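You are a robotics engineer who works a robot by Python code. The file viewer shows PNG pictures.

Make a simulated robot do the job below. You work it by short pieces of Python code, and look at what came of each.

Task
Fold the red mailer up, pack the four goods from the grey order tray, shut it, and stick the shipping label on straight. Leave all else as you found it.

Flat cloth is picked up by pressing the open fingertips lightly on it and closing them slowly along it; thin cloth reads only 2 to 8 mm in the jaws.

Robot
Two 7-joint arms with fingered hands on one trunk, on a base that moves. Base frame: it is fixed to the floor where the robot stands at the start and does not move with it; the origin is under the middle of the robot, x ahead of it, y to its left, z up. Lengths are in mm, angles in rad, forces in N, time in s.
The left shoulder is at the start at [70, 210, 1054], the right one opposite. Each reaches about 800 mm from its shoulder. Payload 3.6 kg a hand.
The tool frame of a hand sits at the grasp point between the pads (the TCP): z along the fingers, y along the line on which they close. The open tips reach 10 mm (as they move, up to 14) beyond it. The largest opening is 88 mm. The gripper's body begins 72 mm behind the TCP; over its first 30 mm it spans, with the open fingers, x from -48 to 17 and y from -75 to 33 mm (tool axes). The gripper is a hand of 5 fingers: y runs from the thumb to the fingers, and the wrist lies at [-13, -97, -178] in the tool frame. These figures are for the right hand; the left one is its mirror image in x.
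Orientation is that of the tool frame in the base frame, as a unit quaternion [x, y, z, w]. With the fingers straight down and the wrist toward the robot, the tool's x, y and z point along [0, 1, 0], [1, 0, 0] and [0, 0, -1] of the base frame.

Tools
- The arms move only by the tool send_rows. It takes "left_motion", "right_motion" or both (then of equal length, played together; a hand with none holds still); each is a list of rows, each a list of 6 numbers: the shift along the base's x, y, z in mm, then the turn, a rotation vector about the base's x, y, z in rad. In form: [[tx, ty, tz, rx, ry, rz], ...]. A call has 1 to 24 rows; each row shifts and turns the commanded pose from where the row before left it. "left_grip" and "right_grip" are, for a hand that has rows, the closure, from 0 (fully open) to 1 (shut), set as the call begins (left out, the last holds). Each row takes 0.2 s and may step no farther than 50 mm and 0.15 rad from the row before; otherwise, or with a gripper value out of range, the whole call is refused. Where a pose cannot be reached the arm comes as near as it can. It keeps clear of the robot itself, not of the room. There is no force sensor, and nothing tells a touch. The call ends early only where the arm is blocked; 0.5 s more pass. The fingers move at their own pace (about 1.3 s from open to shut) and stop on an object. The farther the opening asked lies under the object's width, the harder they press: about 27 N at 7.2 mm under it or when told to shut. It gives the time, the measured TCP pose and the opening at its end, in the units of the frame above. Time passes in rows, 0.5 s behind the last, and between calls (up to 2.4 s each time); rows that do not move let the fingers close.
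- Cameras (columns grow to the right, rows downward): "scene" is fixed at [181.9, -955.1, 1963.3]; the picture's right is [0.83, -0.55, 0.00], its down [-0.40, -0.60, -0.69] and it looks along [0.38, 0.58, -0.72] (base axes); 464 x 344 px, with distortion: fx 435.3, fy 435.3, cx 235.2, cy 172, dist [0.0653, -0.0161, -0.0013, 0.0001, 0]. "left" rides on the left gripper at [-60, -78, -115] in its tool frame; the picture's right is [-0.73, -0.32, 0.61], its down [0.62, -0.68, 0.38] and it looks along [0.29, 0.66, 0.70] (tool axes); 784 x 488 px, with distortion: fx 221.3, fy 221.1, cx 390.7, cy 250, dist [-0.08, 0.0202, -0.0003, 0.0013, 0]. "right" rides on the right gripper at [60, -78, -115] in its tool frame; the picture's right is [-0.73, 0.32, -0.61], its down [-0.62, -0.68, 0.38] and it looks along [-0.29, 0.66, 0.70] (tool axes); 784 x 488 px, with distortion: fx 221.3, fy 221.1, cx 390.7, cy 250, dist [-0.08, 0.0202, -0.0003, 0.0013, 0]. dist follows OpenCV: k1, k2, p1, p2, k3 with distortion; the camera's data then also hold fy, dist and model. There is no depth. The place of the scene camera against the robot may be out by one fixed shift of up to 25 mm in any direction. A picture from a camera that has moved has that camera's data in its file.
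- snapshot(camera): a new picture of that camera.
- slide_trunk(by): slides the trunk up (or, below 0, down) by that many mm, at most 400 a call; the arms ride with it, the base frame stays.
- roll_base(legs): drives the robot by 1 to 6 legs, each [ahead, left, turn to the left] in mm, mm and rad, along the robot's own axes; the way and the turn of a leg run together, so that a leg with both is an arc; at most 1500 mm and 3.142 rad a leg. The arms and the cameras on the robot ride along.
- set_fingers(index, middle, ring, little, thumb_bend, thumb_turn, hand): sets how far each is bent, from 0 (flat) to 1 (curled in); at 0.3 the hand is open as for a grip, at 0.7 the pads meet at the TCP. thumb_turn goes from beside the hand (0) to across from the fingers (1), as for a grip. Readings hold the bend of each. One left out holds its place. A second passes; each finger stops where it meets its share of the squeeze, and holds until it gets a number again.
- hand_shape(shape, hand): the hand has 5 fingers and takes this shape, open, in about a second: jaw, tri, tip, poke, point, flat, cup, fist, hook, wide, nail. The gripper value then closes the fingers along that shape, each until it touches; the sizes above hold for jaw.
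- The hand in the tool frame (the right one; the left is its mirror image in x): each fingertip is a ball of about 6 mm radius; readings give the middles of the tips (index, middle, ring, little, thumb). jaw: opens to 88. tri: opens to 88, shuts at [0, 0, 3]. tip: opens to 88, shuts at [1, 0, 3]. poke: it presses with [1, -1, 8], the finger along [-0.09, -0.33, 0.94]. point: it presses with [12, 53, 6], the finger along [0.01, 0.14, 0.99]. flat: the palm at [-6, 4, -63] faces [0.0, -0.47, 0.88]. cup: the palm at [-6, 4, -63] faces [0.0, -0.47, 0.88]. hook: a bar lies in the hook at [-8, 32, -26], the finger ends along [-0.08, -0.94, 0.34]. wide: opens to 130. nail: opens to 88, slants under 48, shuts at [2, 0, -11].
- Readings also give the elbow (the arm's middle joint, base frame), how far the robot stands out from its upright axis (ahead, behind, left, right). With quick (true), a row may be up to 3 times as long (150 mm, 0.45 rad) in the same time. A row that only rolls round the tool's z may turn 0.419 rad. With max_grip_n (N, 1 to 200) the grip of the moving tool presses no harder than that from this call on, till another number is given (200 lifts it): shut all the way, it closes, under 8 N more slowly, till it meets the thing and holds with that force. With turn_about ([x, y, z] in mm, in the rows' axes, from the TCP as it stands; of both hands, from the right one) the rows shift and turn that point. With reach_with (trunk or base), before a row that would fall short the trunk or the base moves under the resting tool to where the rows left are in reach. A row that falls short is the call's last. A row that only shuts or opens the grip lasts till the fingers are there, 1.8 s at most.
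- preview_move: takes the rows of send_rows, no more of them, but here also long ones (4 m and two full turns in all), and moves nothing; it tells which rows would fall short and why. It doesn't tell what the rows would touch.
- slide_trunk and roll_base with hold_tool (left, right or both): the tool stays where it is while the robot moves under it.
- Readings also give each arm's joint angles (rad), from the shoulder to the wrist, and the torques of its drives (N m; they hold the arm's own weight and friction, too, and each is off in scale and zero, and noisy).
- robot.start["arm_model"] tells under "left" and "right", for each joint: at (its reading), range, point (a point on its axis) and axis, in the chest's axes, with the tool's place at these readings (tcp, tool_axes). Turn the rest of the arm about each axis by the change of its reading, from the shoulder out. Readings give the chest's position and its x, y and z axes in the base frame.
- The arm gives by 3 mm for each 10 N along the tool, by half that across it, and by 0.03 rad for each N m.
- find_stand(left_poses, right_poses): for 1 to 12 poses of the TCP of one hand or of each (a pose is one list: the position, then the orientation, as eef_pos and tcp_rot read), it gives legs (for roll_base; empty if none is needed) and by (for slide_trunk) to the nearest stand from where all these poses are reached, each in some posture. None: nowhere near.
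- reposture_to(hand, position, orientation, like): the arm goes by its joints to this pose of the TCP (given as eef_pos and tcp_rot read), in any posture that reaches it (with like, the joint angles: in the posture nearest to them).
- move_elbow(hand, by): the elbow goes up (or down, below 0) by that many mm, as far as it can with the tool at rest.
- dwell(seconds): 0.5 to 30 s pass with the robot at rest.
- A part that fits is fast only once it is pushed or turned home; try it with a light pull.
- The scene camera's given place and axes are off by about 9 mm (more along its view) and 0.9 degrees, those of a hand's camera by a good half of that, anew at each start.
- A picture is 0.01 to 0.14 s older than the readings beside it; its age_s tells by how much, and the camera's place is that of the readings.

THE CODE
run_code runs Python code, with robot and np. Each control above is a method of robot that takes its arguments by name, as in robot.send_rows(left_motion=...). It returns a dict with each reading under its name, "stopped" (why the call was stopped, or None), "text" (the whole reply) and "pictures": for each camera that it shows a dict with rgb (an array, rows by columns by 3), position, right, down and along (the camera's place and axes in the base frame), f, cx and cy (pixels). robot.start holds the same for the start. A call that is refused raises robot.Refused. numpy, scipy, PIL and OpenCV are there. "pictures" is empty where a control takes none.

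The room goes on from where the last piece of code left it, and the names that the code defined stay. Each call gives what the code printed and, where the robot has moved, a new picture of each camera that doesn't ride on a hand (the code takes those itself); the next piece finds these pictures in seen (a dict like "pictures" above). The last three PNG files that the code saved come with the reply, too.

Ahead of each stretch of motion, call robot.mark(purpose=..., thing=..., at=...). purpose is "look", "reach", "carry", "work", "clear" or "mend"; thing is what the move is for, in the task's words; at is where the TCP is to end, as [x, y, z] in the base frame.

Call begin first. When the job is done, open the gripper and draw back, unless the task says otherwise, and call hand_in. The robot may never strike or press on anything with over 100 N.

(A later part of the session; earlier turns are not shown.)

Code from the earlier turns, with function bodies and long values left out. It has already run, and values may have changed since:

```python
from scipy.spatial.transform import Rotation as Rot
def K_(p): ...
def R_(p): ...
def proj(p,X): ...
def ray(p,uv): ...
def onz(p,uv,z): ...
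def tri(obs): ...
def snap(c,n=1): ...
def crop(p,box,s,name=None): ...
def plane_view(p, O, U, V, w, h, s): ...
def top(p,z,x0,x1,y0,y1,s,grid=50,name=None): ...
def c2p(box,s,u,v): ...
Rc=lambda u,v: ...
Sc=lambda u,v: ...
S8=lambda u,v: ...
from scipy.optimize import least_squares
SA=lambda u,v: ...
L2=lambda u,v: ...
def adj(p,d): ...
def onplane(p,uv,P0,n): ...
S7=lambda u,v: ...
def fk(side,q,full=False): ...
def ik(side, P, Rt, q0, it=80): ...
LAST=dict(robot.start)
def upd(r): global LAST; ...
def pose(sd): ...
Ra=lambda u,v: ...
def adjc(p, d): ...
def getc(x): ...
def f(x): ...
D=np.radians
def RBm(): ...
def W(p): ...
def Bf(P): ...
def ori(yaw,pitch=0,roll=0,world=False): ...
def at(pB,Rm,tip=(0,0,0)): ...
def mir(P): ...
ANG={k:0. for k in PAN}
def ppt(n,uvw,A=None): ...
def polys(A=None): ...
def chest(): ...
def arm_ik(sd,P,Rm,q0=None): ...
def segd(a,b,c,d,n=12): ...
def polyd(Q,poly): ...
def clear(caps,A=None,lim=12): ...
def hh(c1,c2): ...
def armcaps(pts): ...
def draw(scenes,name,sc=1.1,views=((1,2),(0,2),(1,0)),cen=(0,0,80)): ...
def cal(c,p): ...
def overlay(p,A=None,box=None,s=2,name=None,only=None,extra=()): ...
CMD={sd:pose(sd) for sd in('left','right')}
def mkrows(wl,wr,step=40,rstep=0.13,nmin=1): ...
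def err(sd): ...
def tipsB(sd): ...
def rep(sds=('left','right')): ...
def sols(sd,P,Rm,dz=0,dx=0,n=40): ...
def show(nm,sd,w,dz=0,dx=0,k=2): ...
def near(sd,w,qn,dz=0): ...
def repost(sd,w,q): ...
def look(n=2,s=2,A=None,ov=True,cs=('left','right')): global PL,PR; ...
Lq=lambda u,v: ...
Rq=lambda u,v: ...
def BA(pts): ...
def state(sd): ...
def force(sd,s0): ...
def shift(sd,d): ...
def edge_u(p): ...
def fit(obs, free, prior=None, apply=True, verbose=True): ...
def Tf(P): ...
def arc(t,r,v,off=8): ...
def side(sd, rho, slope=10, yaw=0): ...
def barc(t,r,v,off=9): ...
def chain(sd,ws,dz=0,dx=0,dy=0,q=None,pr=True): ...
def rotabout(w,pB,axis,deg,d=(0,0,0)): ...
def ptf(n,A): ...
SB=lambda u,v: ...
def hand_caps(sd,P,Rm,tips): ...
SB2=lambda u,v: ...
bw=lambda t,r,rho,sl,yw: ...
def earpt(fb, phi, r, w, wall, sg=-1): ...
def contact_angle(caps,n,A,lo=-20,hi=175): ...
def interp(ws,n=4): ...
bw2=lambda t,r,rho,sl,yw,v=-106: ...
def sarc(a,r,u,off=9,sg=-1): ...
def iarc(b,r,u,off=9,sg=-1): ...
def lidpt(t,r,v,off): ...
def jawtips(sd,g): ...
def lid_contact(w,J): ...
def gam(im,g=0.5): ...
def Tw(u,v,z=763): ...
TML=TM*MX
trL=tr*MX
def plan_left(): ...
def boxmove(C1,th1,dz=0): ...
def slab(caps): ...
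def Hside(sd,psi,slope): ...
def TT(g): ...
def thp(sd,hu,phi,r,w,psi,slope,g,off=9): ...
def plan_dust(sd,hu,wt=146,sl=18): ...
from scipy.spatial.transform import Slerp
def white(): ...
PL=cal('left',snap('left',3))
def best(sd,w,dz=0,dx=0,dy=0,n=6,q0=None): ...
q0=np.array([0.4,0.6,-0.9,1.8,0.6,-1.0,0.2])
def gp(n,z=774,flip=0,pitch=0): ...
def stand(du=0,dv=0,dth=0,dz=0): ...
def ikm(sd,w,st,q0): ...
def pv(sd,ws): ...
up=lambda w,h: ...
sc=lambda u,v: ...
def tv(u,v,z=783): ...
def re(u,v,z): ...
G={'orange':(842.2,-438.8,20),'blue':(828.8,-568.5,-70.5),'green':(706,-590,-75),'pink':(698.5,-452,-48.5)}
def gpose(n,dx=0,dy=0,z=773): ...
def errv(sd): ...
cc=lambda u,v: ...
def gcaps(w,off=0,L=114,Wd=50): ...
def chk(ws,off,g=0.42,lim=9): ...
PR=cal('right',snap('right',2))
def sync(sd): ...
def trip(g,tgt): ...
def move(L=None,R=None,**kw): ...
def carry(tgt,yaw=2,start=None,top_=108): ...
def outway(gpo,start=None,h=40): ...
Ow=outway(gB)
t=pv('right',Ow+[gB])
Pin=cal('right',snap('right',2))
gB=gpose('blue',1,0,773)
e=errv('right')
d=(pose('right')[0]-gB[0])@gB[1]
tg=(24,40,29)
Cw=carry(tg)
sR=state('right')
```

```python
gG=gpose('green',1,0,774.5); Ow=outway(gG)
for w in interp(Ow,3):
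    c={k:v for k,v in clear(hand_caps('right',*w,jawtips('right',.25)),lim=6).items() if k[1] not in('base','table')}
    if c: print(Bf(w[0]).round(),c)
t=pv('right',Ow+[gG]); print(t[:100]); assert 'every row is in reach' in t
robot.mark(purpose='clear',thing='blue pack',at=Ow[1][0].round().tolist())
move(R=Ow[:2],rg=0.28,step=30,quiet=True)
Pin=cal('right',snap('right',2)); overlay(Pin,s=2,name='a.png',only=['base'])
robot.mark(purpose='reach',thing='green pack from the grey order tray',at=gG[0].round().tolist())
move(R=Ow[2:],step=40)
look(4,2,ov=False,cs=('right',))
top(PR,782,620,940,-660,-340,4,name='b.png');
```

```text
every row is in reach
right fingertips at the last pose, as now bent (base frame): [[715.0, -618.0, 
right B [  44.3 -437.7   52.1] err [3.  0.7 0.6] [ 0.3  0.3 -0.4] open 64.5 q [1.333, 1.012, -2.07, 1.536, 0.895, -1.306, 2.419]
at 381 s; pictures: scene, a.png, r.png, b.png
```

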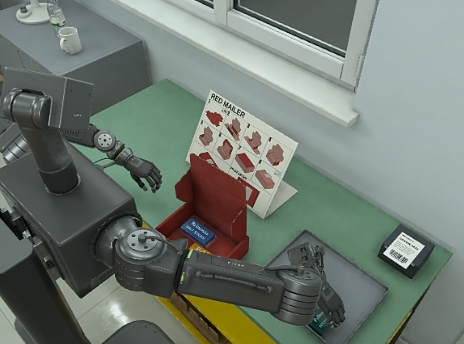

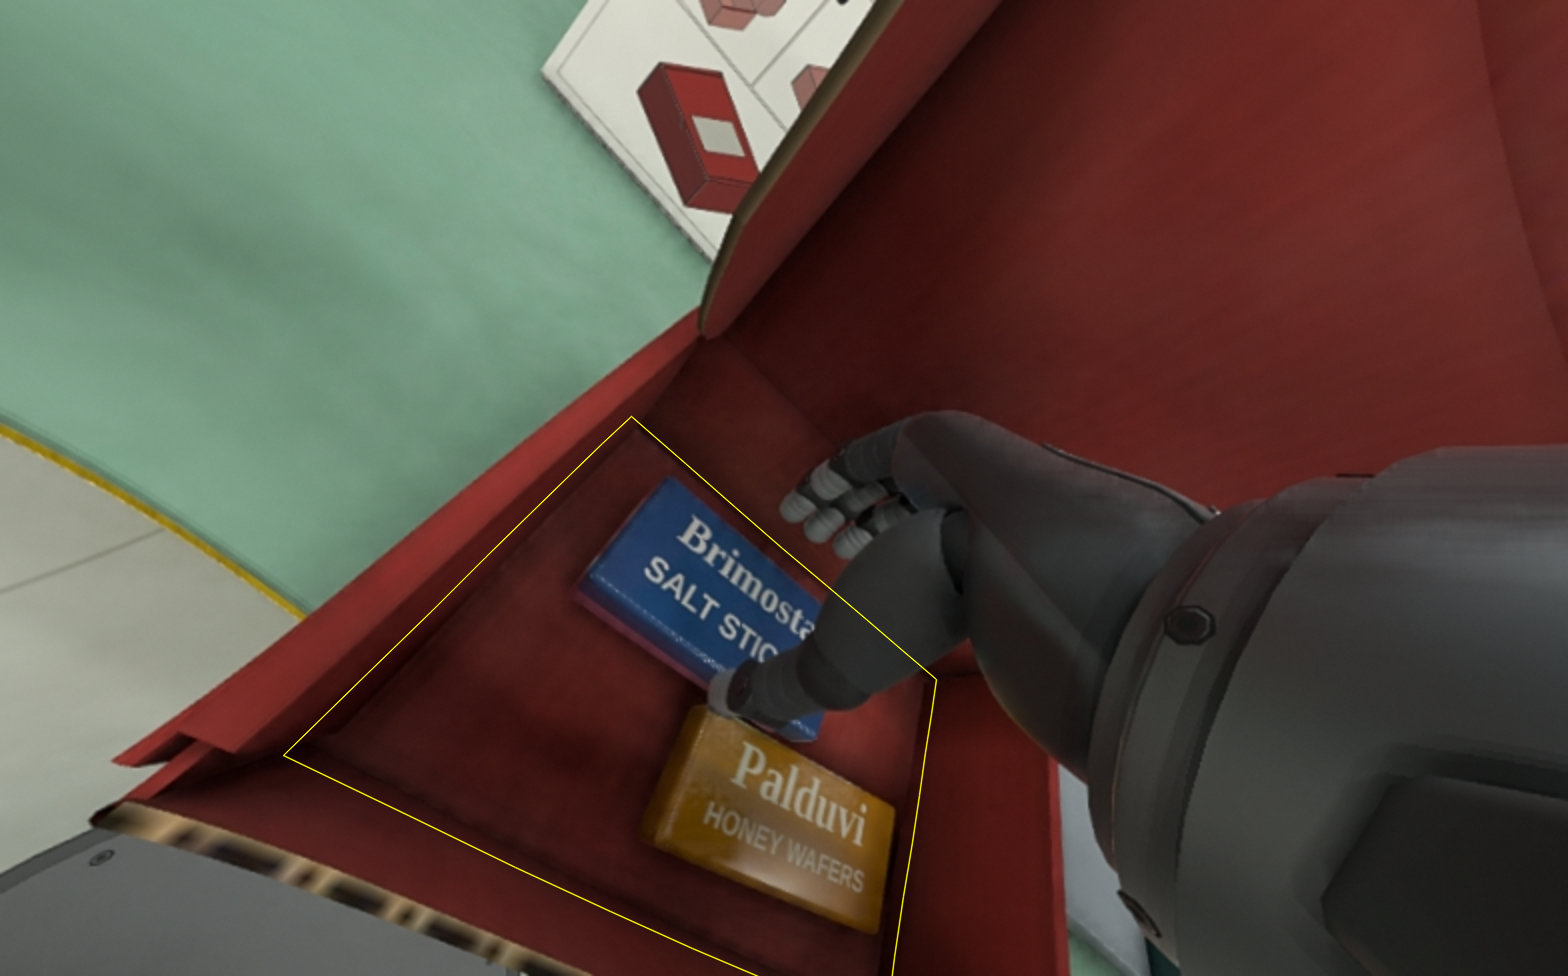

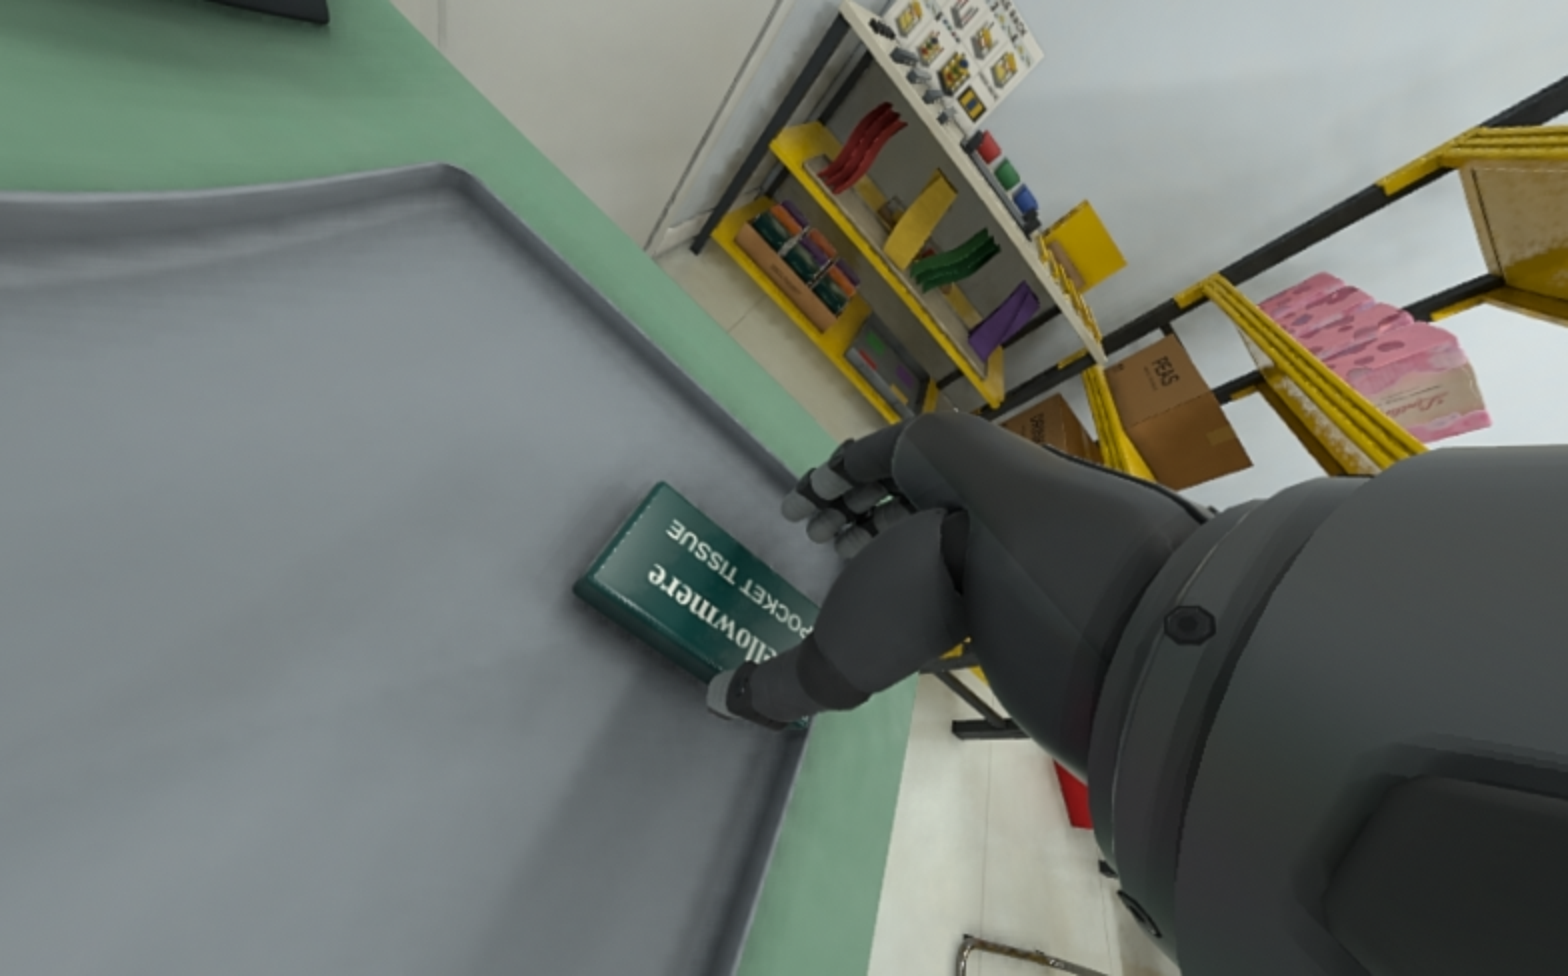

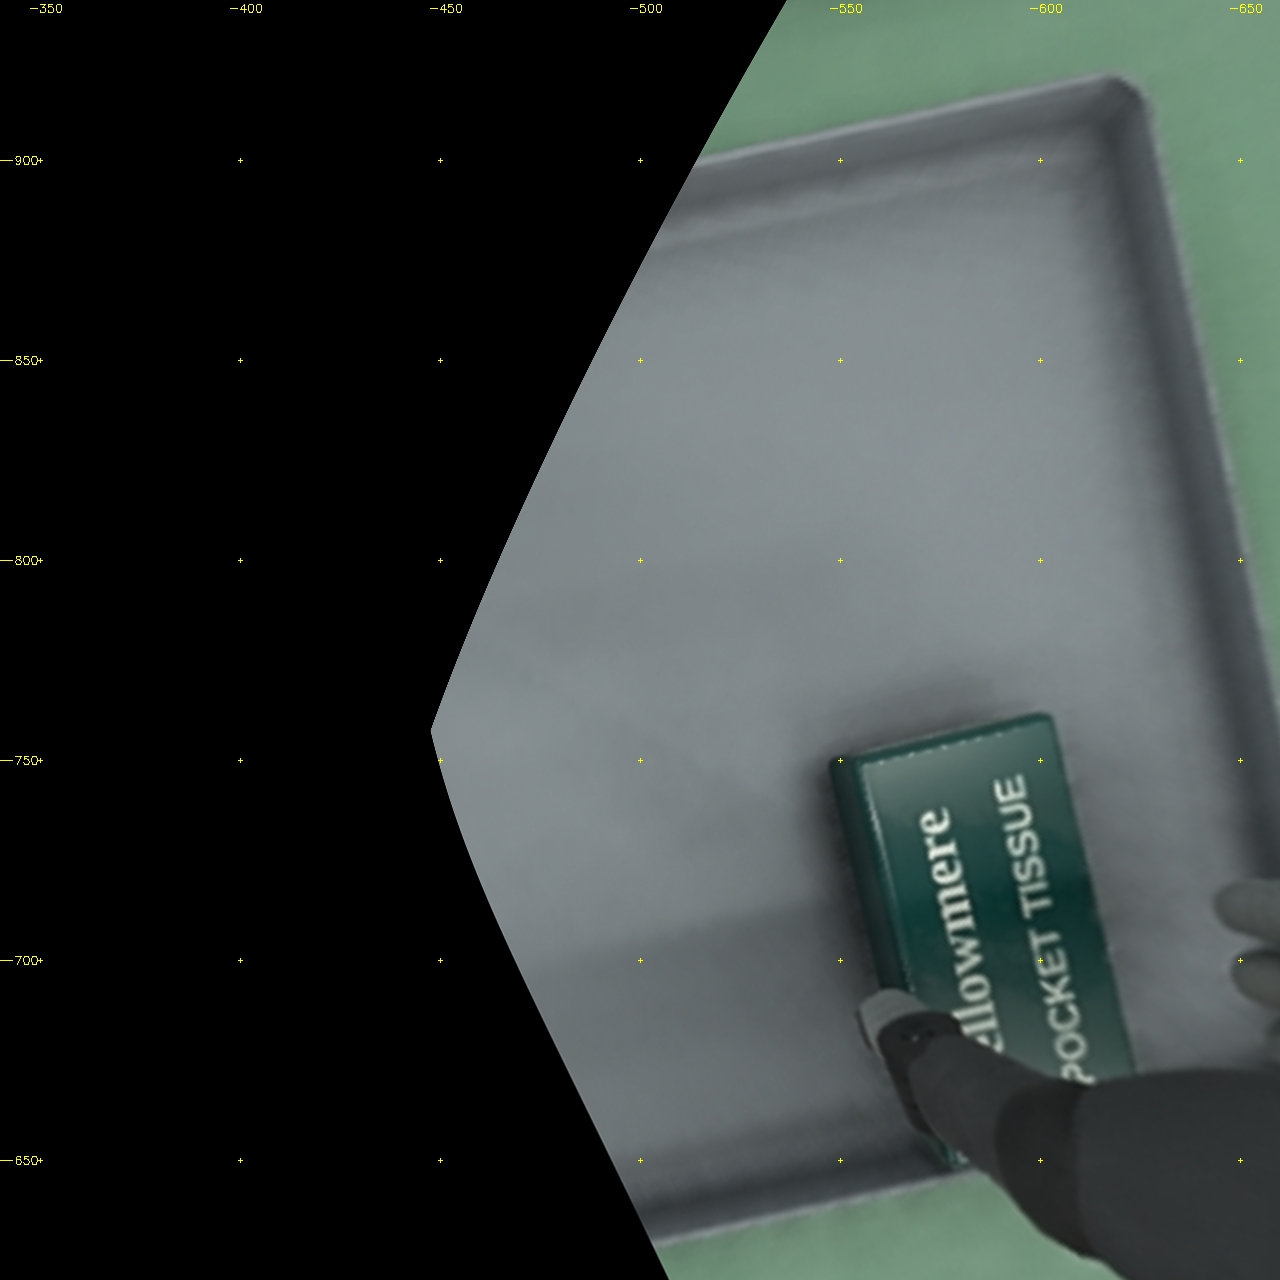

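```python
G['green']=(704.8,-590.6,-76.5); gG=gpose('green',1,0,774.5)
e=errv('right'); sR=state('right')
move(R=[(gG[0]-e*[0.8,0.8,0.6],gG[1])],step=14)
d=(pose('right')[0]-gG[0])@gG[1]; print(d,force('right',sR)); assert abs(d[2])<3
move(R=[CMD['right']],rg=1.0,max_grip_n=14)
print(LAST['right_opening'],(pose('right')[0]+np.array(LAST['right_fingertips'])@pose('right')[1].T).round(1)); assert LAST['right_opening']>42
for px in [(815,742),(592,577),(670,477)]: print(Bf(onz(Pin,L2(*px),763+34).ravel()).round(1))
tg=(-33,-36,30); Cw=carry(tg)
chk(Cw+[at(tg,ori(2,0))],-1,g=0.42,lim=6)
t=pv('right',Cw+[at(tg,ori(2,0))]); print(t[:60]); assert 'every row is in reach' in t
robot.mark(purpose='carry',thing='green pack',at=W(tg).round().tolist())
move(R=Cw[:1],step=20,quiet=True); print(LAST['right_opening']); assert LAST['right_opening']>40
move(R=Cw[1:],step=38); print(LAST['right_opening'])
look(3,2,cs=('right',),ov=False); crop(PL,(350,180,550,340),6,'l.png');
```

```text
right B [  42.4 -440.8   11.2] err [ 1.  -1.5  0.1] [ 0.1  0.1 -0.1] open 64.4 q [1.269, 0.934, -2.117, 1.419, 0.902, -1.215, 2.466]
[-1.199  2.112  0.3  ] (array([-0.8,  1.3,  5.6]), array([ -1.8,  -2.1, -38. ]))
right B [  39.8 -439.9   11.1] err [-1.5 -0.6 -0. ] [-0.1  0.2 -0.1] open 50.1 q [1.267, 0.934, -2.119, 1.419, 0.899, -1.215, 2.468]
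50.1 [[ 713.7 -620.2  771. ]
 [ 699.6 -622.2  770.6]
 [ 686.4 -625.7  774.1]
 [ 674.2 -627.   784.8]
 [ 694.7 -559.8  770.7]]
[ -8.8 -16.   34. ]
[-6.9 91.9 34. ]
[45.4 92.6 34. ]
every row is in reach
right fingertips at the last pose, as 
45.9
right B [-33.2 -34.7  46.2] err [-0.2  1.3  2.2] [-0.2  0.3 -0.3] open 44.1 q [1.414, 0.29, -2.421, 2.135, 0.274, -1.339, 2.292]
44.1
at 390 s; pictures: scene, r.png, l.png
```

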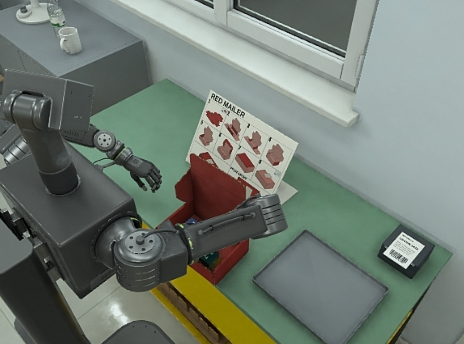

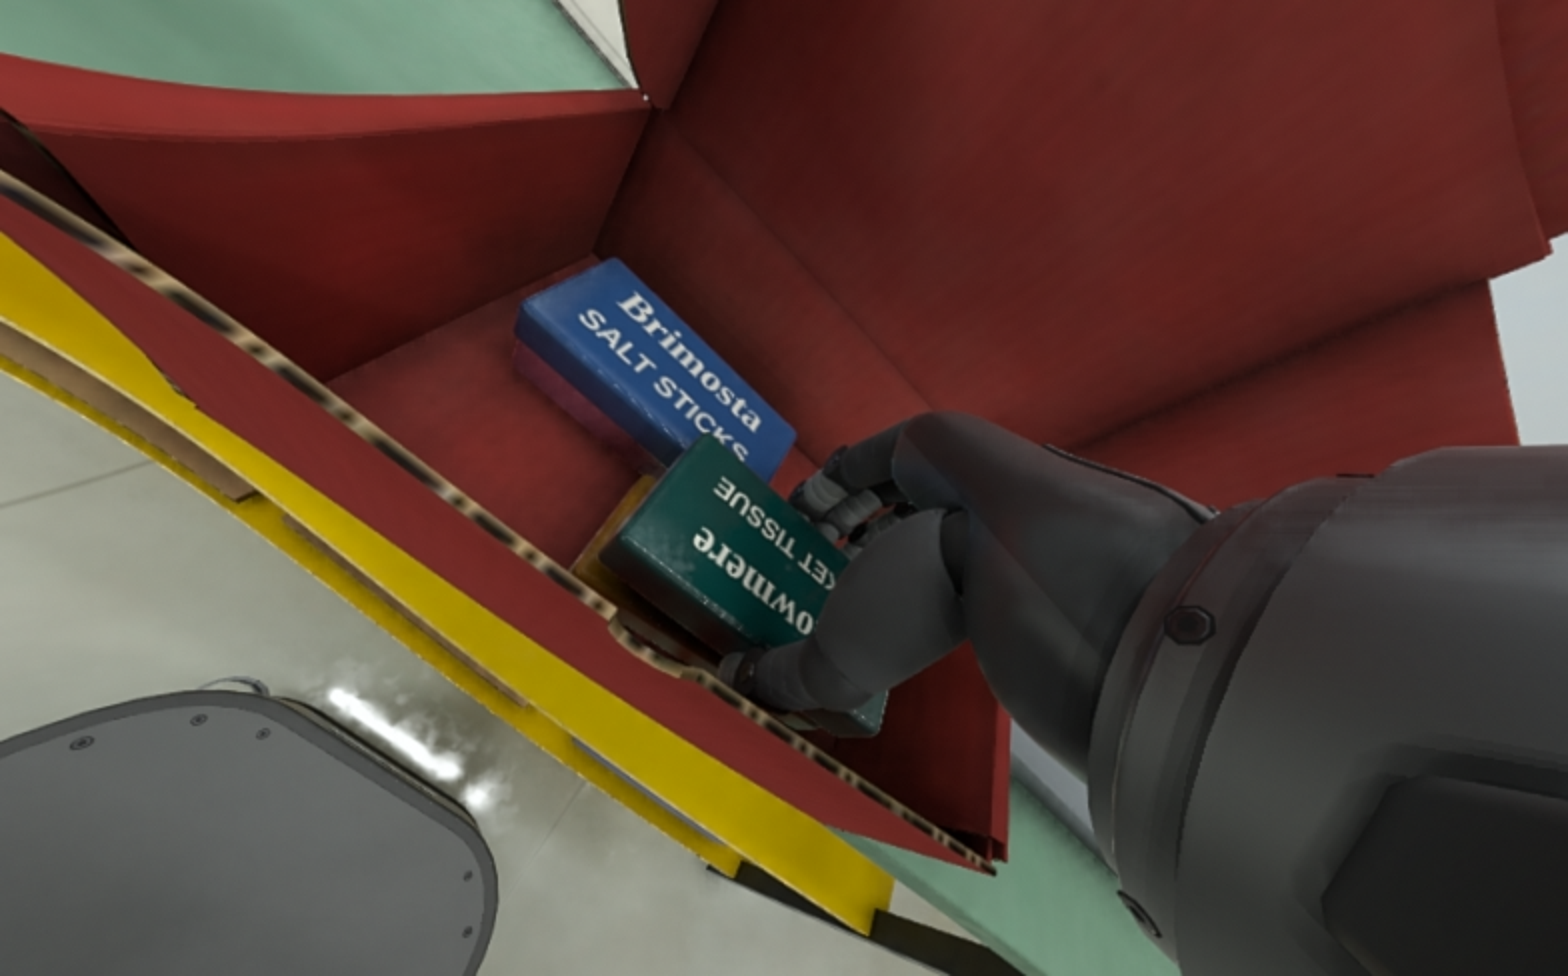

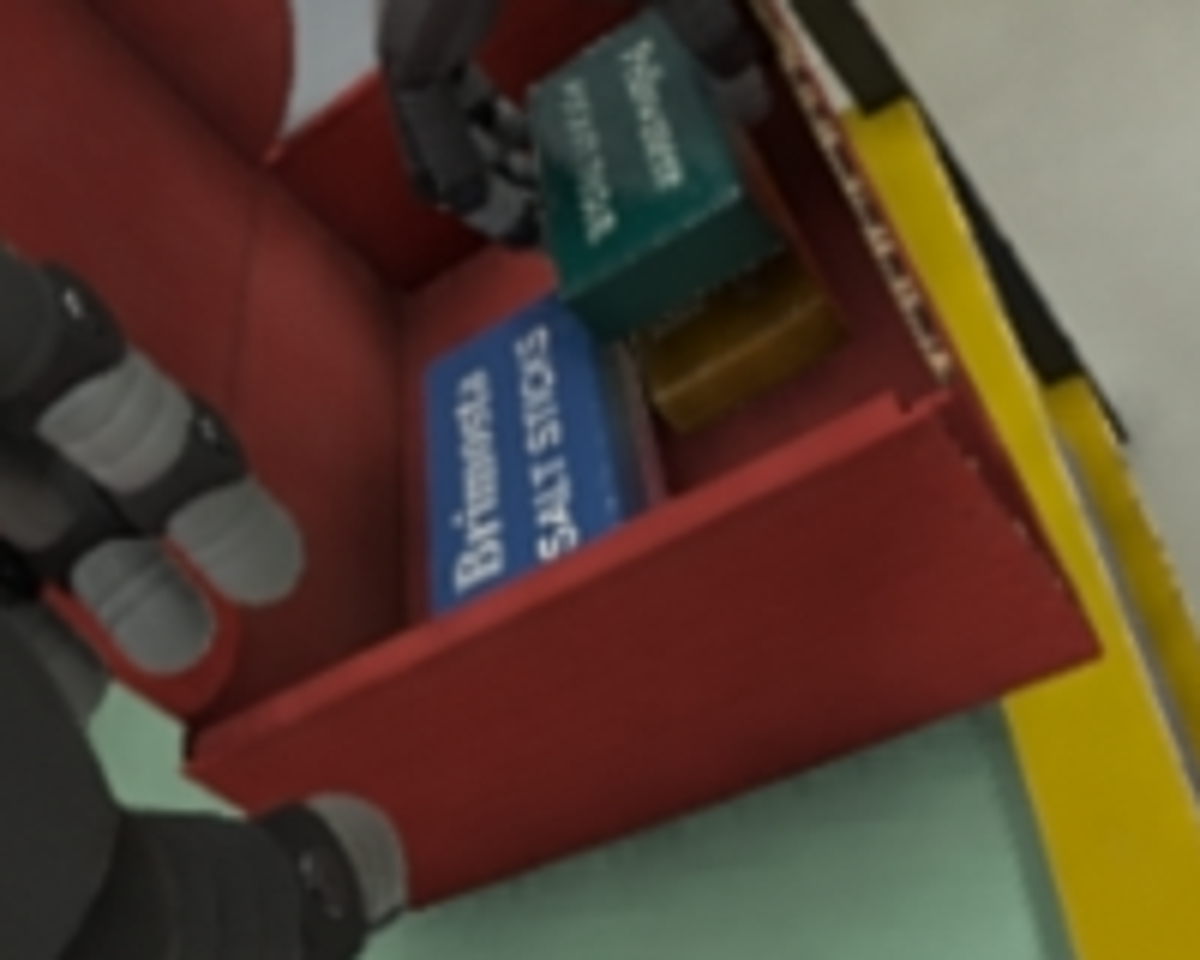

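```python
sR=state('right')
move(R=[at((-34.5,-37,38),ori(2,0)),at((-34.5,-37,27),ori(2,0))],step=7); print(force('right',sR),tipsB('right'))
look(2,2,cs=()); crop(PL,(350,180,550,340),5,'l.png'); crop(PR,(230,120,520,400),4,'r.png');
```

```text
right B [-34.5 -38.1  28.4] err [ 0.  -1.1  1.4] [-0.3  0.2 -0.3] open 44.4 q [1.368, 0.288, -2.433, 2.091, 0.237, -1.328, 2.295]
(array([ 0.3, -0.1, -0.2]), array([ -2.3,  -1.9, -17. ])) [[ -6.9 -31.4  24.7]
 [ -7.3 -46.   25. ]
 [ -6.9 -60.9  28.8]
 [ -8.4 -72.4  39.3]
 [-66.2 -37.4  24.8]]
at 391 s; pictures: scene, l.png, r.png
```

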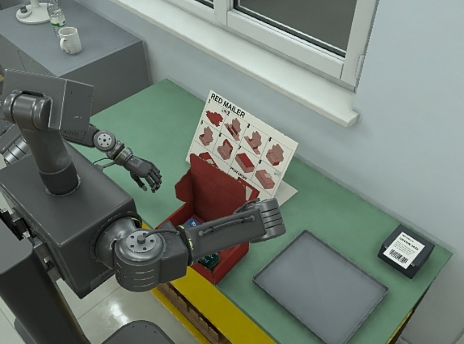

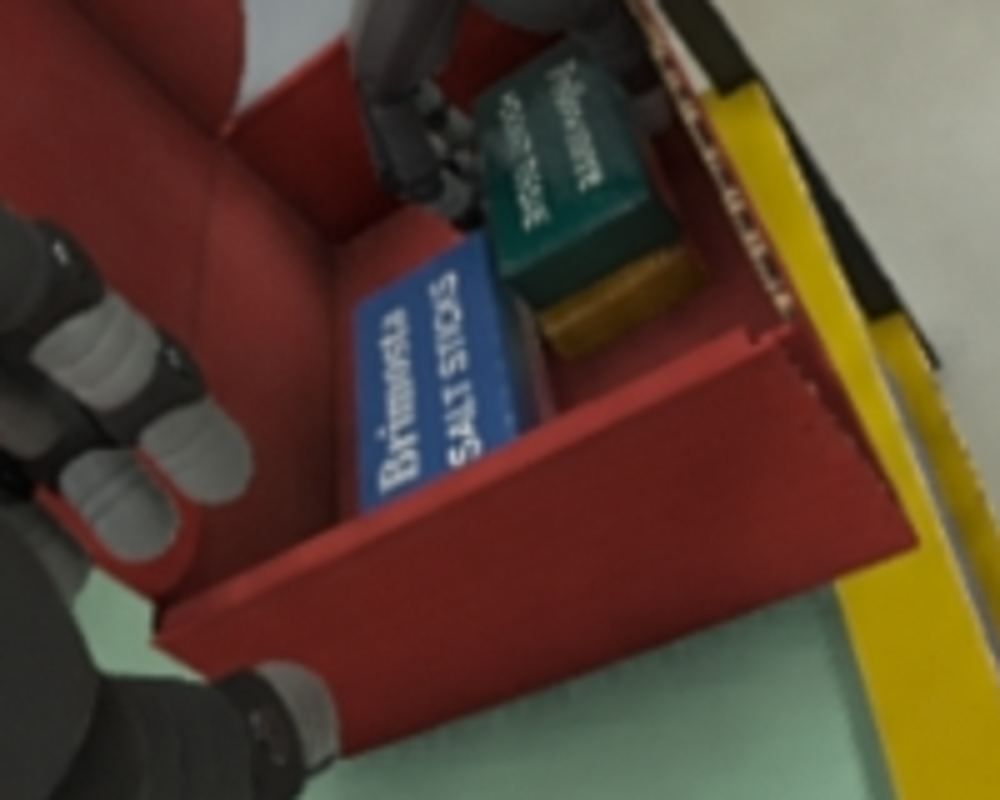

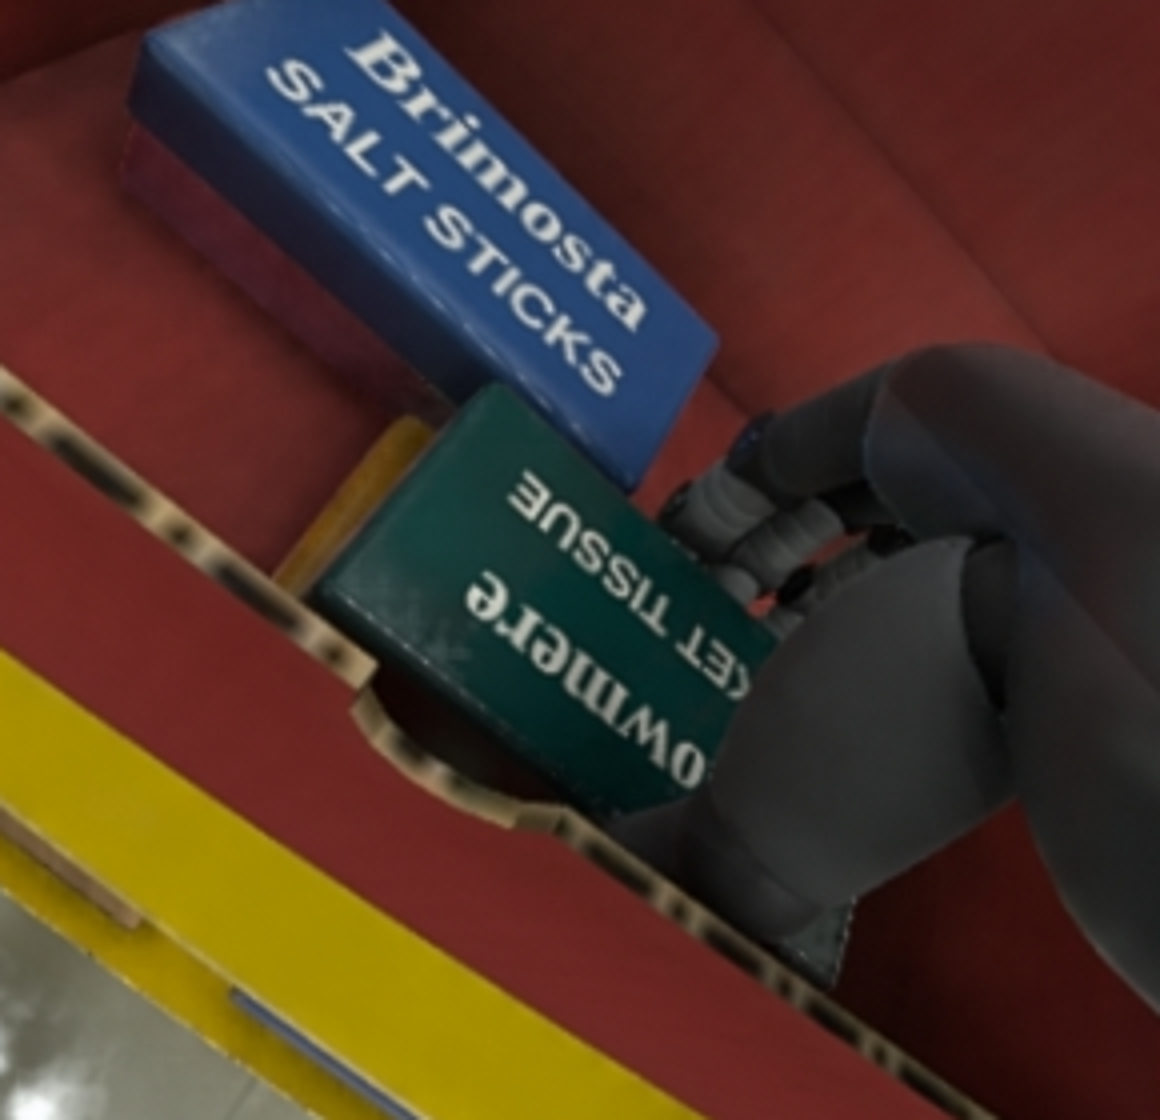

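```python
Hh_=ppt('lid',(160,0))[0]; print(Hh_)
def tuckpt(lam,th,r,off,v):
    K=Hh_[[0,2]]+161*np.array([-np.sin(D(lam)),np.cos(D(lam))]); a=D(lam+th)
    p=K+r*np.array([-np.sin(a),np.cos(a)])+off*np.array([np.cos(a),np.sin(a)]); return np.array([p[0],v,p[1]])
def Rp(p,rho,yaw=0): return ori(yaw,p)@Rot.from_rotvec([0,D(rho),0]).as_matrix()
def plan_close(v=10,rho=25):
    Fo=[(1.3,0,24),(-4,25,30),(-10,50,38),(-16,75,47),(-20,100,56)]
    Fw=[at(tuckpt(l,t,49,1.5,v),Rp(p,rho),(0,0,3)) for l,t,p in Fo]
    Cl=[(-5,100,56,0),(10,100,56,0),(25,101,55,4),(40,102,53,8),(52,103,51,12),(62,104,50,15),(69,103,50,15)]
    Cw=[at(tuckpt(l,t,49,9,v),Rp(p,rho,yw),(-2,7,3)) for l,t,p,yw in Cl]
    return Fw,Cw
for rho in (15,30):
  for dz in (0,80):
    Fw,Cw=plan_close(10,rho); q=q0.copy(); s=''
    for w in Fw+Cw:
        q,ep,er,mg=ikm('right',w,stand(dz=dz),q); s+=' %.2f'%mg if ep<1 else ' X%d'%ep
    print(rho,dz,s)
Fw,Cw=plan_close(10,25)
q=ikm('right',Fw[0],stand(),q0)[0]; out=chain('right',Fw+Cw,q=q)
print(Tf(chest()[0]),chest()[0][2],LAST['stands out'])
```

```text
[87.032  0.    76.418]
15 0  0.00 0.14 0.17 0.25 0.37 0.26 0.22 0.22 0.27 0.34 0.43 0.51
15 80  0.26 0.29 0.34 0.45 0.48 0.51 0.49 0.51 0.58 0.56 0.46 0.44
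30 0  0.17 0.15 0.18 0.27 0.39 0.28 0.23 0.25 0.31 0.39 0.44 0.41
30 80  0.30 0.31 0.37 0.48 0.53 0.54 0.51 0.54 0.61 0.63 0.67 0.69
[ 0.97  0.69 -1.28  2.35  0.14 -1.25  1.58] err 0.0 0.0 mg 0.16 elb [  -23. -1231.] 1100.0 wr [   8. -945.] 1155.0
[ 0.91  0.71 -1.32  2.37 -0.04 -1.22  1.6 ] err 0.0 0.0 mg 0.15 elb [  -33. -1234.] 1089.0 wr [  -4. -946.] 1135.0
[ 0.83  0.71 -1.36  2.34 -0.31 -1.14  1.65] err 0.0 0.0 mg 0.17 elb [  -48. -1236.] 1073.0 wr [ -12. -947.] 1102.0
[ 0.73  0.71 -1.39  2.26 -0.62 -1.05  1.74] err 0.1 0.0 mg 0.25 elb [  -65. -1235.] 1054.0 wr [ -14. -947.] 1058.0
[ 0.63  0.69 -1.4   2.14 -0.97 -0.97  1.89] err 0.0 0.0 mg 0.38 elb [  -83. -1230.] 1035.0 wr [ -14. -947.] 1009.0
[ 0.55  0.72 -1.45  2.25 -1.05 -1.05  1.85] err 0.0 0.0 mg 0.26 elb [ -103. -1238.] 1027.0 wr [ -61. -949.] 1008.0
[ 0.46  0.74 -1.51  2.29 -1.18 -1.11  1.86] err 0.0 0.0 mg 0.22 elb [ -126. -1244.] 1018.0 wr [-103. -953.] 993.0
[ 0.4   0.79 -1.58  2.28 -1.31 -1.07  1.95] err 0.0 0.0 mg 0.23 elb [ -145. -1256.] 1020.0 wr [-131. -968.] 970.0
[ 0.36  0.83 -1.64  2.22 -1.42 -1.03  2.07] err 0.0 0.0 mg 0.29 elb [ -157. -1264.] 1023.0 wr [-150. -983.] 943.0
[ 0.36  0.84 -1.68  2.15 -1.5  -0.97  2.19] err 0.0 0.0 mg 0.37 elb [ -160. -1267.] 1025.0 wr [-155. -995.] 918.0
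[ 0.36  0.83 -1.71  2.05 -1.57 -0.94  2.3 ] err 0.0 0.0 mg 0.46 elb [ -159. -1265.] 1023.0 wr [ -154. -1003.] 893.0
[ 0.35  0.8  -1.73  1.98 -1.62 -0.96  2.36] err 0.0 0.0 mg 0.45 elb [ -160. -1259.] 1016.0 wr [ -157. -1004.] 873.0
[[-310.1 -849.1]] 1237.4 [436.0, 267.0, 580.0, 347.0]
at 391 s; pictures: none, as the robot has not moved
```

```python
Fw,Cw=plan_close(8,25)
Up=[at((-33,-37,62),ori(2,0)),at((-32,-30,112),Rp(8,4)),at((-12,-8,200),Rp(24,14)),at((25,4,278),Rp(30,22)),at((60,8,318),Rp(28,25)),at((76,8,312),Rp(26,25))]
out=chain('right',interp([CMD['right']]+Up+Fw[:1],2))
for w in interp(Up+Fw[:1],4):
    c={k:v for k,v in clear(hand_caps('right',*w,jawtips('right',.4)),lim=7).items() if k[1] not in('base','table')}
    if c: print(Bf(w[0]).round(),c)
print(pv('right',Up+Fw+Cw)[:300])
Ls=[at((60,215,128),side('left',135,26,10),TML),at((116,190,70),side('left',96,15,4),TML),at((112,140,48),side('left',87,11,4),TML),at((104,70,45),side('left',86,10,6),TML),at((97,52,44),side('left',86,10,6),TML)]
out=chain('left',interp([CMD['left']]+Ls,2))
A3=dict(ANG); A3['lid']=-20
for w in interp([CMD['left']]+Ls,3):
    c=clear(hand_caps('left',*w,trL),lim=10); c2=clear(hand_caps('left',*w,trL),A3,lim=10)
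    print(Bf(w[0]+w[1]@TML).round(),c,{k:v for k,v in c2.items() if k[1] in('lid','duL')})
```

```text
[ 1.41  0.3  -2.42  2.14  0.26 -1.34  2.29] err 0.0 0.0 mg 0.08 elb [   53. -1128.] 1167.0 wr [ -55. -926.] 985.0
[ 1.45  0.31 -2.4   2.19  0.29 -1.35  2.27] err 0.0 0.0 mg 0.06 elb [   55. -1131.] 1180.0 wr [ -54. -926.] 1003.0
[ 1.53  0.26 -2.46  2.26  0.26 -1.41  2.41] err 0.0 0.0 mg 0.0 elb [   62. -1117.] 1203.0 wr [ -66. -928.] 1020.0
[ 1.7   0.11 -2.57  2.33  0.3  -1.41  2.65] err 3.2 0.015 mg 0.0 elb [   69. -1072.] 1252.0 wr [ -71. -929.] 1039.0
[ 1.84  0.1  -2.57  2.4   0.23 -1.41  2.74] err 12.7 0.057 mg 0.0 elb [   64. -1069.] 1295.0 wr [ -66. -934.] 1071.0
[ 1.99  0.07 -2.57  2.46  0.19 -1.41  2.85] err 21.2 0.094 mg 0.0 elb [   52. -1060.] 1341.0 wr [ -62. -936.] 1102.0
[ 2.08  0.12 -2.57  2.5   0.11 -1.41  2.87] err 14.5 0.065 mg 0.0 elb [   42. -1076.] 1364.0 wr [ -57. -945.] 1122.0
[ 2.16  0.14 -2.57  2.51  0.05 -1.41  2.92] err 8.8 0.031 mg 0.0 elb [   31. -1082.] 1386.0 wr [ -49. -948.] 1138.0
[ 2.21  0.17 -2.55  2.51  0.06 -1.36  2.93] err 0.0 0.0 mg 0.0 elb [   22. -1092.] 1399.0 wr [ -41. -948.] 1152.0
[ 2.28  0.23 -2.54  2.47  0.08 -1.22  2.93] err 0.0 0.0 mg 0.03 elb [    7. -1108.] 1417.0 wr [ -21. -948.] 1173.0
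[ 2.28  0.23 -2.54  2.44  0.08 -1.17  2.93] err 0.0 0.0 mg 0.03 elb [    8. -1109.] 1416.0 wr [ -12. -948.] 1173.0
[ 2.28  0.23 -2.54  2.41  0.08 -1.12  2.93] err 0.0 0.0 mg 0.02 elb [    8. -1111.] 1415.0 wr [  -2. -947.] 1173.0
[ 2.24  0.23 -2.56  2.38  0.07 -1.11  2.93] err 0.0 0.0 mg 0.01 elb [   14. -1110.] 1407.0 wr [   3. -947.] 1164.0
[ 2.21  0.23 -2.57  2.36  0.05 -1.1   2.93] err 0.0 0.0 mg 0.0 elb [   20. -1109.] 1399.0 wr [   8. -947.] 1155.0
[ 42.   6. 298.] {('t0', 'tuck'): 6, ('t1', 'tuck'): 1, ('t2', 'tuck'): 0, ('t3', 'tuck'): 4}
[ 51.   7. 308.] {('t1', 'tuck'): 3, ('t2', 'tuck'): 1, ('t3', 'tuck'): 6}
right hand would fall short: row 4 (row 4: joint 4 at its end (1 is at the shoulder); short by 53.0 mm and 0.105 rad; another posture of the arm reaches the last pose; with reach_with the robot looks for a place from which the rows are in reach)
right fingertips at the last pose, as now bent (base f
[ 0.4   1.33 -0.97  1.96  2.32 -0.6  -1.1 ] err 0.0 0.0 mg 0.54 elb [-195. -346.] 1155.0 wr [  32. -480.] 1028.0
[ 0.41  1.23 -0.97  1.7   2.53 -0.77 -1.  ] err 0.0 0.0 mg 0.34 elb [-182. -357.] 1128.0 wr [  60. -442.] 987.0
[ 0.5   1.02 -1.02  1.39  2.57 -0.97 -0.78] err 0.0 0.0 mg 0.29 elb [-147. -388.] 1086.0 wr [ 102. -441.] 940.0
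[ 0.58  0.81 -1.07  1.02  2.65 -1.17 -0.61] err 0.0 0.0 mg 0.22 elb [-108. -433.] 1053.0 wr [ 134. -444.] 888.0
[ 0.58  0.74 -1.09  0.99  2.67 -1.16 -0.57] err 0.0 0.0 mg 0.2 elb [-103. -448.] 1040.0 wr [ 134. -467.] 870.0
[ 0.57  0.68 -1.1   0.94  2.69 -1.15 -0.53] err 0.0 0.0 mg 0.17 elb [ -98. -465.] 1029.0 wr [ 133. -491.] 851.0
[ 0.54  0.65 -1.1   1.02  2.69 -1.04 -0.51] err 0.0 0.0 mg 0.18 elb [-101. -472.] 1021.0 wr [ 128. -527.] 847.0
[ 0.53  0.61 -1.11  1.08  2.68 -0.94 -0.5 ] err 0.0 0.0 mg 0.18 elb [-101. -482.] 1013.0 wr [ 123. -562.] 844.0
[ 0.52  0.61 -1.11  1.1   2.68 -0.92 -0.49] err 0.1 0.0 mg 0.18 elb [-102. -484.] 1012.0 wr [ 121. -572.] 844.0
[ 0.51  0.6  -1.11  1.12  2.67 -0.89 -0.49] err 0.1 0.0 mg 0.19 elb [-103. -486.] 1010.0 wr [ 118. -581.] 843.0
[ 20. 181. 157.] {} {}
[ 41. 198. 143.] {} {}
[ 60. 215. 128.] {} {}
[ 80. 207. 109.] {} {}
[ 98. 199.  89.] {} {}
[116. 190.  70.] {} {}
[115. 173.  63.] {} {}
[113. 157.  55.] {} {}
[112. 140.  48.] {} {}
[109. 117.  47.] {} {}
[107.  93.  46.] {} {}
[104.  70.  45.] {('t0', 'back'): 10} {}
[102.  64.  45.] {('t0', 'back'): 7} {}
[99. 58. 44.] {('t0', 'back'): 5, ('t1', 'back'): 8} {}
[97. 52. 44.] {('palm', 'back'): 8, ('t0', 'back'): 3, ('t1', 'back'): 6, ('t2', 'back'): 9} {}
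at 391 s; pictures: scene
```

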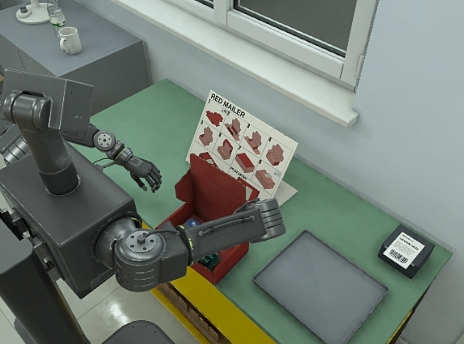

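```python
for dz in (70,100):
    print('dz',dz)
    s0=at((-34,-37,28+dz),ori(2,0))
    Up=[at((-28,-32,135),Rp(12,8,22)),at((-12,-14,205),Rp(26,16,14)),at((18,2,282),Rp(30,22,6)),at((56,8,324),Rp(28,25)),at((76,8,314),Rp(26,25))]
    out=chain('right',interp([s0]+Up+Fw,2)+Cw,dz=dz,pr=False)
    print([(round(float(o[3]),2) if o[1]<1 else 'X%d'%o[1]) for o in out]); print([o[0][2].round(2) for o in out][::3])
    out=chain('left',Ls,dz=dz,pr=False); print([(round(float(o[3]),2) if o[1]<1 else 'X%d'%o[1]) for o in out],out[-1][0].round(2))
    # elbow sweep at first pose
    for q3 in (-2.4,-2.0,-1.6,-1.2,-0.8):
        c,A=stand(dz=dz); w=Up[0]; P=A.T@(w[0]-c); Rm=A.T@w[1]
        f=lambda q:np.r_[fk('right',q)[0]-P,Rot.from_matrix(fk('right',q)[1]@Rm.T).as_rotvec()*300,(q[2]-q3)*100]
        q=least_squares(f,np.array(LAST['right_joint angles'])*(q3/-2.4)+q0*(1-q3/-2.4)).x; print('   ',q.round(2),(fk('right',q,True)[2]@A.T+c)[3].round())
```

```text
dz 70
[0.05, 0.0, 0.04, 0.08, 0.07, 0.04, 0.07, 0.1, 0.15, 0.2, 0.22, 0.25, 0.2, 0.15, 0.1, 0.05, 0.0, 0.0, 0.0, 0.0, 0.0, 0.0, 0.01, 0.03, 0.07, 0.1, 0.08]
[np.float64(-2.51), np.float64(-2.49), np.float64(-2.28), np.float64(-2.21), np.float64(-2.24), np.float64(-2.29), np.float64(-2.21), np.float64(-2.02), np.float64(-2.2)]
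[0.33, 0.0, 'X10', 0.12, 0.12] [ 0.55  0.34 -1.15  0.55  2.74 -1.15 -0.71]
    [ 1.33  0.59 -2.4   2.19 -0.29 -1.05  2.09] [ 556. -537. 1225.]
    [ 1.    0.79 -2.    2.19 -0.25 -0.96  1.71] [ 506. -592. 1170.]
    [ 0.65  0.84 -1.6   2.19 -0.18 -0.91  1.4 ] [ 453. -616. 1127.]
    [ 0.29  0.8  -1.2   2.19 -0.09 -0.87  1.07] [ 395. -620. 1087.]
    [-0.05  0.63 -0.8   2.19  0.03 -0.86  0.65] [ 319. -600. 1047.]
dz 100
[0.05, 0.0, 0.04, 0.07, 0.08, 0.05, 0.07, 0.1, 0.15, 0.19, 0.22, 0.25, 0.2, 0.16, 0.11, 0.06, 0.01, 0.0, 0.0, 0.0, 0.0, 0.0, 0.0, 0.02, 0.06, 0.08, 0.06]
[np.float64(-2.52), np.float64(-2.49), np.float64(-2.3), np.float64(-2.23), np.float64(-2.26), np.float64(-2.3), np.float64(-2.23), np.float64(-2.03), np.float64(-2.2)]
[0.32, 'X4', 'X17', 'X17', 'X13'] [ 0.6   0.15 -1.14  0.15  2.75 -1.33 -0.82]
    [ 1.26  0.57 -2.4   2.09 -0.36 -1.03  2.13] [ 551. -531. 1234.]
    [ 0.94  0.75 -2.    2.09 -0.32 -0.92  1.75] [ 500. -586. 1185.]
    [ 0.59  0.81 -1.6   2.09 -0.25 -0.85  1.43] [ 446. -610. 1145.]
    [ 0.25  0.77 -1.2   2.09 -0.15 -0.79  1.09] [ 386. -615. 1109.]
    [-0.08  0.61 -0.8   2.09  0.   -0.77  0.64] [ 310. -595. 1073.]
at 391 s; pictures: none, as the robot has not moved
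```

```python
Up=[at((-33,-37,64),ori(6,0)),at((-28,-34,112),Rp(8,8,24)),at((-12,-14,200),Rp(26,16,14)),at((14,2,280),Rp(32,22,6)),at((52,8,322),Rp(30,25)),at((76,8,313),Rp(27,25))]
Ls=[at((55,205,128),side('left',135,26,10),TML),at((108,178,72),side('left',96,15,5),TML),at((106,135,48),side('left',87,11,5),TML),at((102,75,45),side('left',86,10,6),TML),at((96,54,44),side('left',86,10,6),TML)]
for dz in (0,30):
    print('dz',dz)
    o1=chain('right',interp([CMD['right']]+Up[:2],3),dz=dz,pr=False); print([(round(float(o[3]),2) if o[1]<1 else 'X%d'%o[1]) for o in o1],o1[-1][0].round(2))
    c,A=stand(dz=dz); w=Up[1]; P=A.T@(w[0]-c); Rm=A.T@w[1]
    for q3 in (-1.6,-1.2):
        f=lambda q:np.r_[fk('right',q)[0]-P,Rot.from_matrix(fk('right',q)[1]@Rm.T).as_rotvec()*300,(q[2]-q3)*100]
        q=least_squares(f,q0).x; print('   ',q.round(2),(fk('right',q,True)[2]@A.T+c)[3].round(),(fk('right',o1[-1][0],True)[2]@A.T+c)[3].round())
        out=chain('right',interp(Up[1:]+Fw,2)+Cw,dz=dz,q=q,pr=False)
        print('   ',[(round(float(o[3]),2) if o[1]<1 else 'X%d'%o[1]) for o in out])
    out=chain('left',Ls,dz=dz,pr=False); print([(round(float(o[3]),2) if o[1]<1 else 'X%d'%o[1]) for o in out],out[-1][0].round(2))
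for w in interp([CMD['right']]+Up+Fw[:1],4):
    c={k:v for k,v in clear(hand_caps('right',*w,jawtips('right',.4)),lim=6).items() if k[1] not in('base','table')}
    if c: print(Bf(w[0]).round(),c)
```

```text
dz 0
[0.1, 0.1, 0.11, 0.1, 0.06, 0.03] [ 1.63  0.51 -2.53  2.32 -0.12 -1.01  2.19]
    [ 0.8   0.88 -1.6   2.32  0.09 -1.    1.29] [ 475. -619. 1085.] [ 575. -511. 1230.]
    [0.09, 0.02, 'X6', 'X15', 'X8', 0.01, 0.05, 0.08, 0.1, 0.13, 0.15, 0.14, 0.15, 0.17, 0.21, 0.25, 0.31, 0.37, 0.26, 0.22, 0.23, 0.29, 0.37, 0.46, 0.54]
    [ 0.43  0.84 -1.2   2.32  0.15 -1.03  0.99] [ 423. -622. 1037.] [ 575. -511. 1230.]
    [0.09, 0.02, 'X6', 'X15', 'X8', 0.01, 0.04, 0.04, 0.06, 0.08, 0.15, 0.14, 0.15, 0.17, 0.21, 0.25, 0.31, 0.37, 0.26, 0.22, 0.23, 0.29, 0.37, 0.46, 0.49]
[0.35, 0.2, 0.16, 0.17, 0.18] [ 0.52  0.61 -1.12  1.12  2.68 -0.89 -0.5 ]
dz 30
[0.11, 0.11, 0.11, 0.07, 0.04, 0.01] [ 1.55  0.47 -2.56  2.24 -0.19 -1.01  2.24]
    [ 0.73  0.86 -1.6   2.24  0.02 -0.94  1.3 ] [ 466. -616. 1101.] [ 576. -501. 1239.]
    [0.17, 0.1, 0.04, 0.0, 0.02, 0.04, 0.09, 0.14, 0.17, 0.2, 0.19, 0.19, 0.21, 0.23, 0.27, 0.32, 0.39, 0.46, 0.35, 0.31, 0.33, 0.4, 0.48, 0.53, 0.5]
    [ 0.37  0.81 -1.2   2.24  0.09 -0.95  0.98] [ 411. -620. 1057.] [ 576. -501. 1239.]
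    [0.17, 0.1, 0.04, 0.0, 0.02, 0.04, 0.09, 0.14, 0.17, 0.2, 0.19, 0.19, 0.21, 0.23, 0.27, 0.32, 0.39, 0.46, 0.35, 0.31, 0.33, 0.4, 0.48, 0.45, 0.38]
[0.34, 0.2, 0.15, 0.15, 0.16] [ 0.52  0.52 -1.13  0.94  2.7  -0.98 -0.58]
[-34. -37.  36.] {('th', 'front'): 6}
at 391 s; pictures: none, as the robot has not moved
```

```python
robot.mark(purpose='clear',thing='green pack',at=Up[1][0].round().tolist())
move(R=[at((-33.5,-37,27),ori(2,0))],rg=0.37,nmin=2,quiet=True); print(LAST['right_opening'])
upd(robot.slide_trunk(by=35)); print(sync('left'),sync('right'))
Pin=cal('right',snap('right',3)); overlay(Pin,s=2,name='a.png',only=['base'])
upd(robot.set_fingers(hand='left',index=.38,middle=.38,ring=.36,little=.3,thumb_bend=0,thumb_turn=0))
robot.mark(purpose='reach',thing='tuck flap of the red mailer',at=Fw[0][0].round().tolist())
move(L=Ls[:2],R=[at((-30,-36,88),Rp(3,3,12)),Up[1]],step=36)
r=upd(robot.move_elbow(hand='right',by=-150)); print(LAST['right_joint angles'],LAST['right_elbow'],r['stopped'],sync('right'))
Up2=[at((6,-14,192),Rp(24,16,16)),at((22,2,275),Rp(30,22,6)),at((52,8,322),Rp(30,25)),at((76,8,313),Rp(27,25))]
for w in interp([CMD['right']]+Up2+Fw[:1],4):
    c={k:v for k,v in clear(hand_caps('right',*w,jawtips('right',.4)),lim=6).items() if k[1] not in('base','table')}
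    if c: print(Bf(w[0]).round(),c)
print(pv('right',Up2+Fw+Cw)[:200]); print(pv('left',Ls[2:])[:200])
```

```text
57.5
[-0.1 -0.3  0.5] [-1.   0.   0.9]
left B [ 74.8 198.8  84.2] err [ 0.8 -1.6 -0.4] [ 0.3 -0.1  0.1] open 126.0 q [0.485, 0.702, -0.923, 0.937, 2.513, -1.185, -0.628]
right B [-28.9 -34.5 111.5] err [-0.9 -0.5 -0.5] [ 0.3 -0.1 -0.3] open 56.4 q [1.285, 0.702, -2.251, 2.225, -0.147, -0.958, 1.869]
[0.159, 0.738, -0.972, 2.22, 0.119, -0.942, 0.784] [367.8, -613.0, 1036.3] None [0.2 0.4 0.4]
[ 37.   5. 298.] {('t2', 'tuck'): 4}
[ 44.   7. 310.] {('t2', 'tuck'): 4}
every row is in reach
right fingertips at the last pose, as now bent (base frame): [[467.0, -185.0, 872.0], [477.0, -194.0, 869.0], [487.0, -205.0, 867.0], [493.0, -219.0, 872.0], [433.0, -213.0, 818.
every row is in reach
left fingertips at the last pose, as now bent (base frame): [[613.0, -106.0, 820.0], [611.0, -104.0, 806.0], [613.0, -100.0, 792.0], [618.0, -83.0, 780.0], [567.0, -24.0, 925.0]]
at 401 s; pictures: scene, a.png
```

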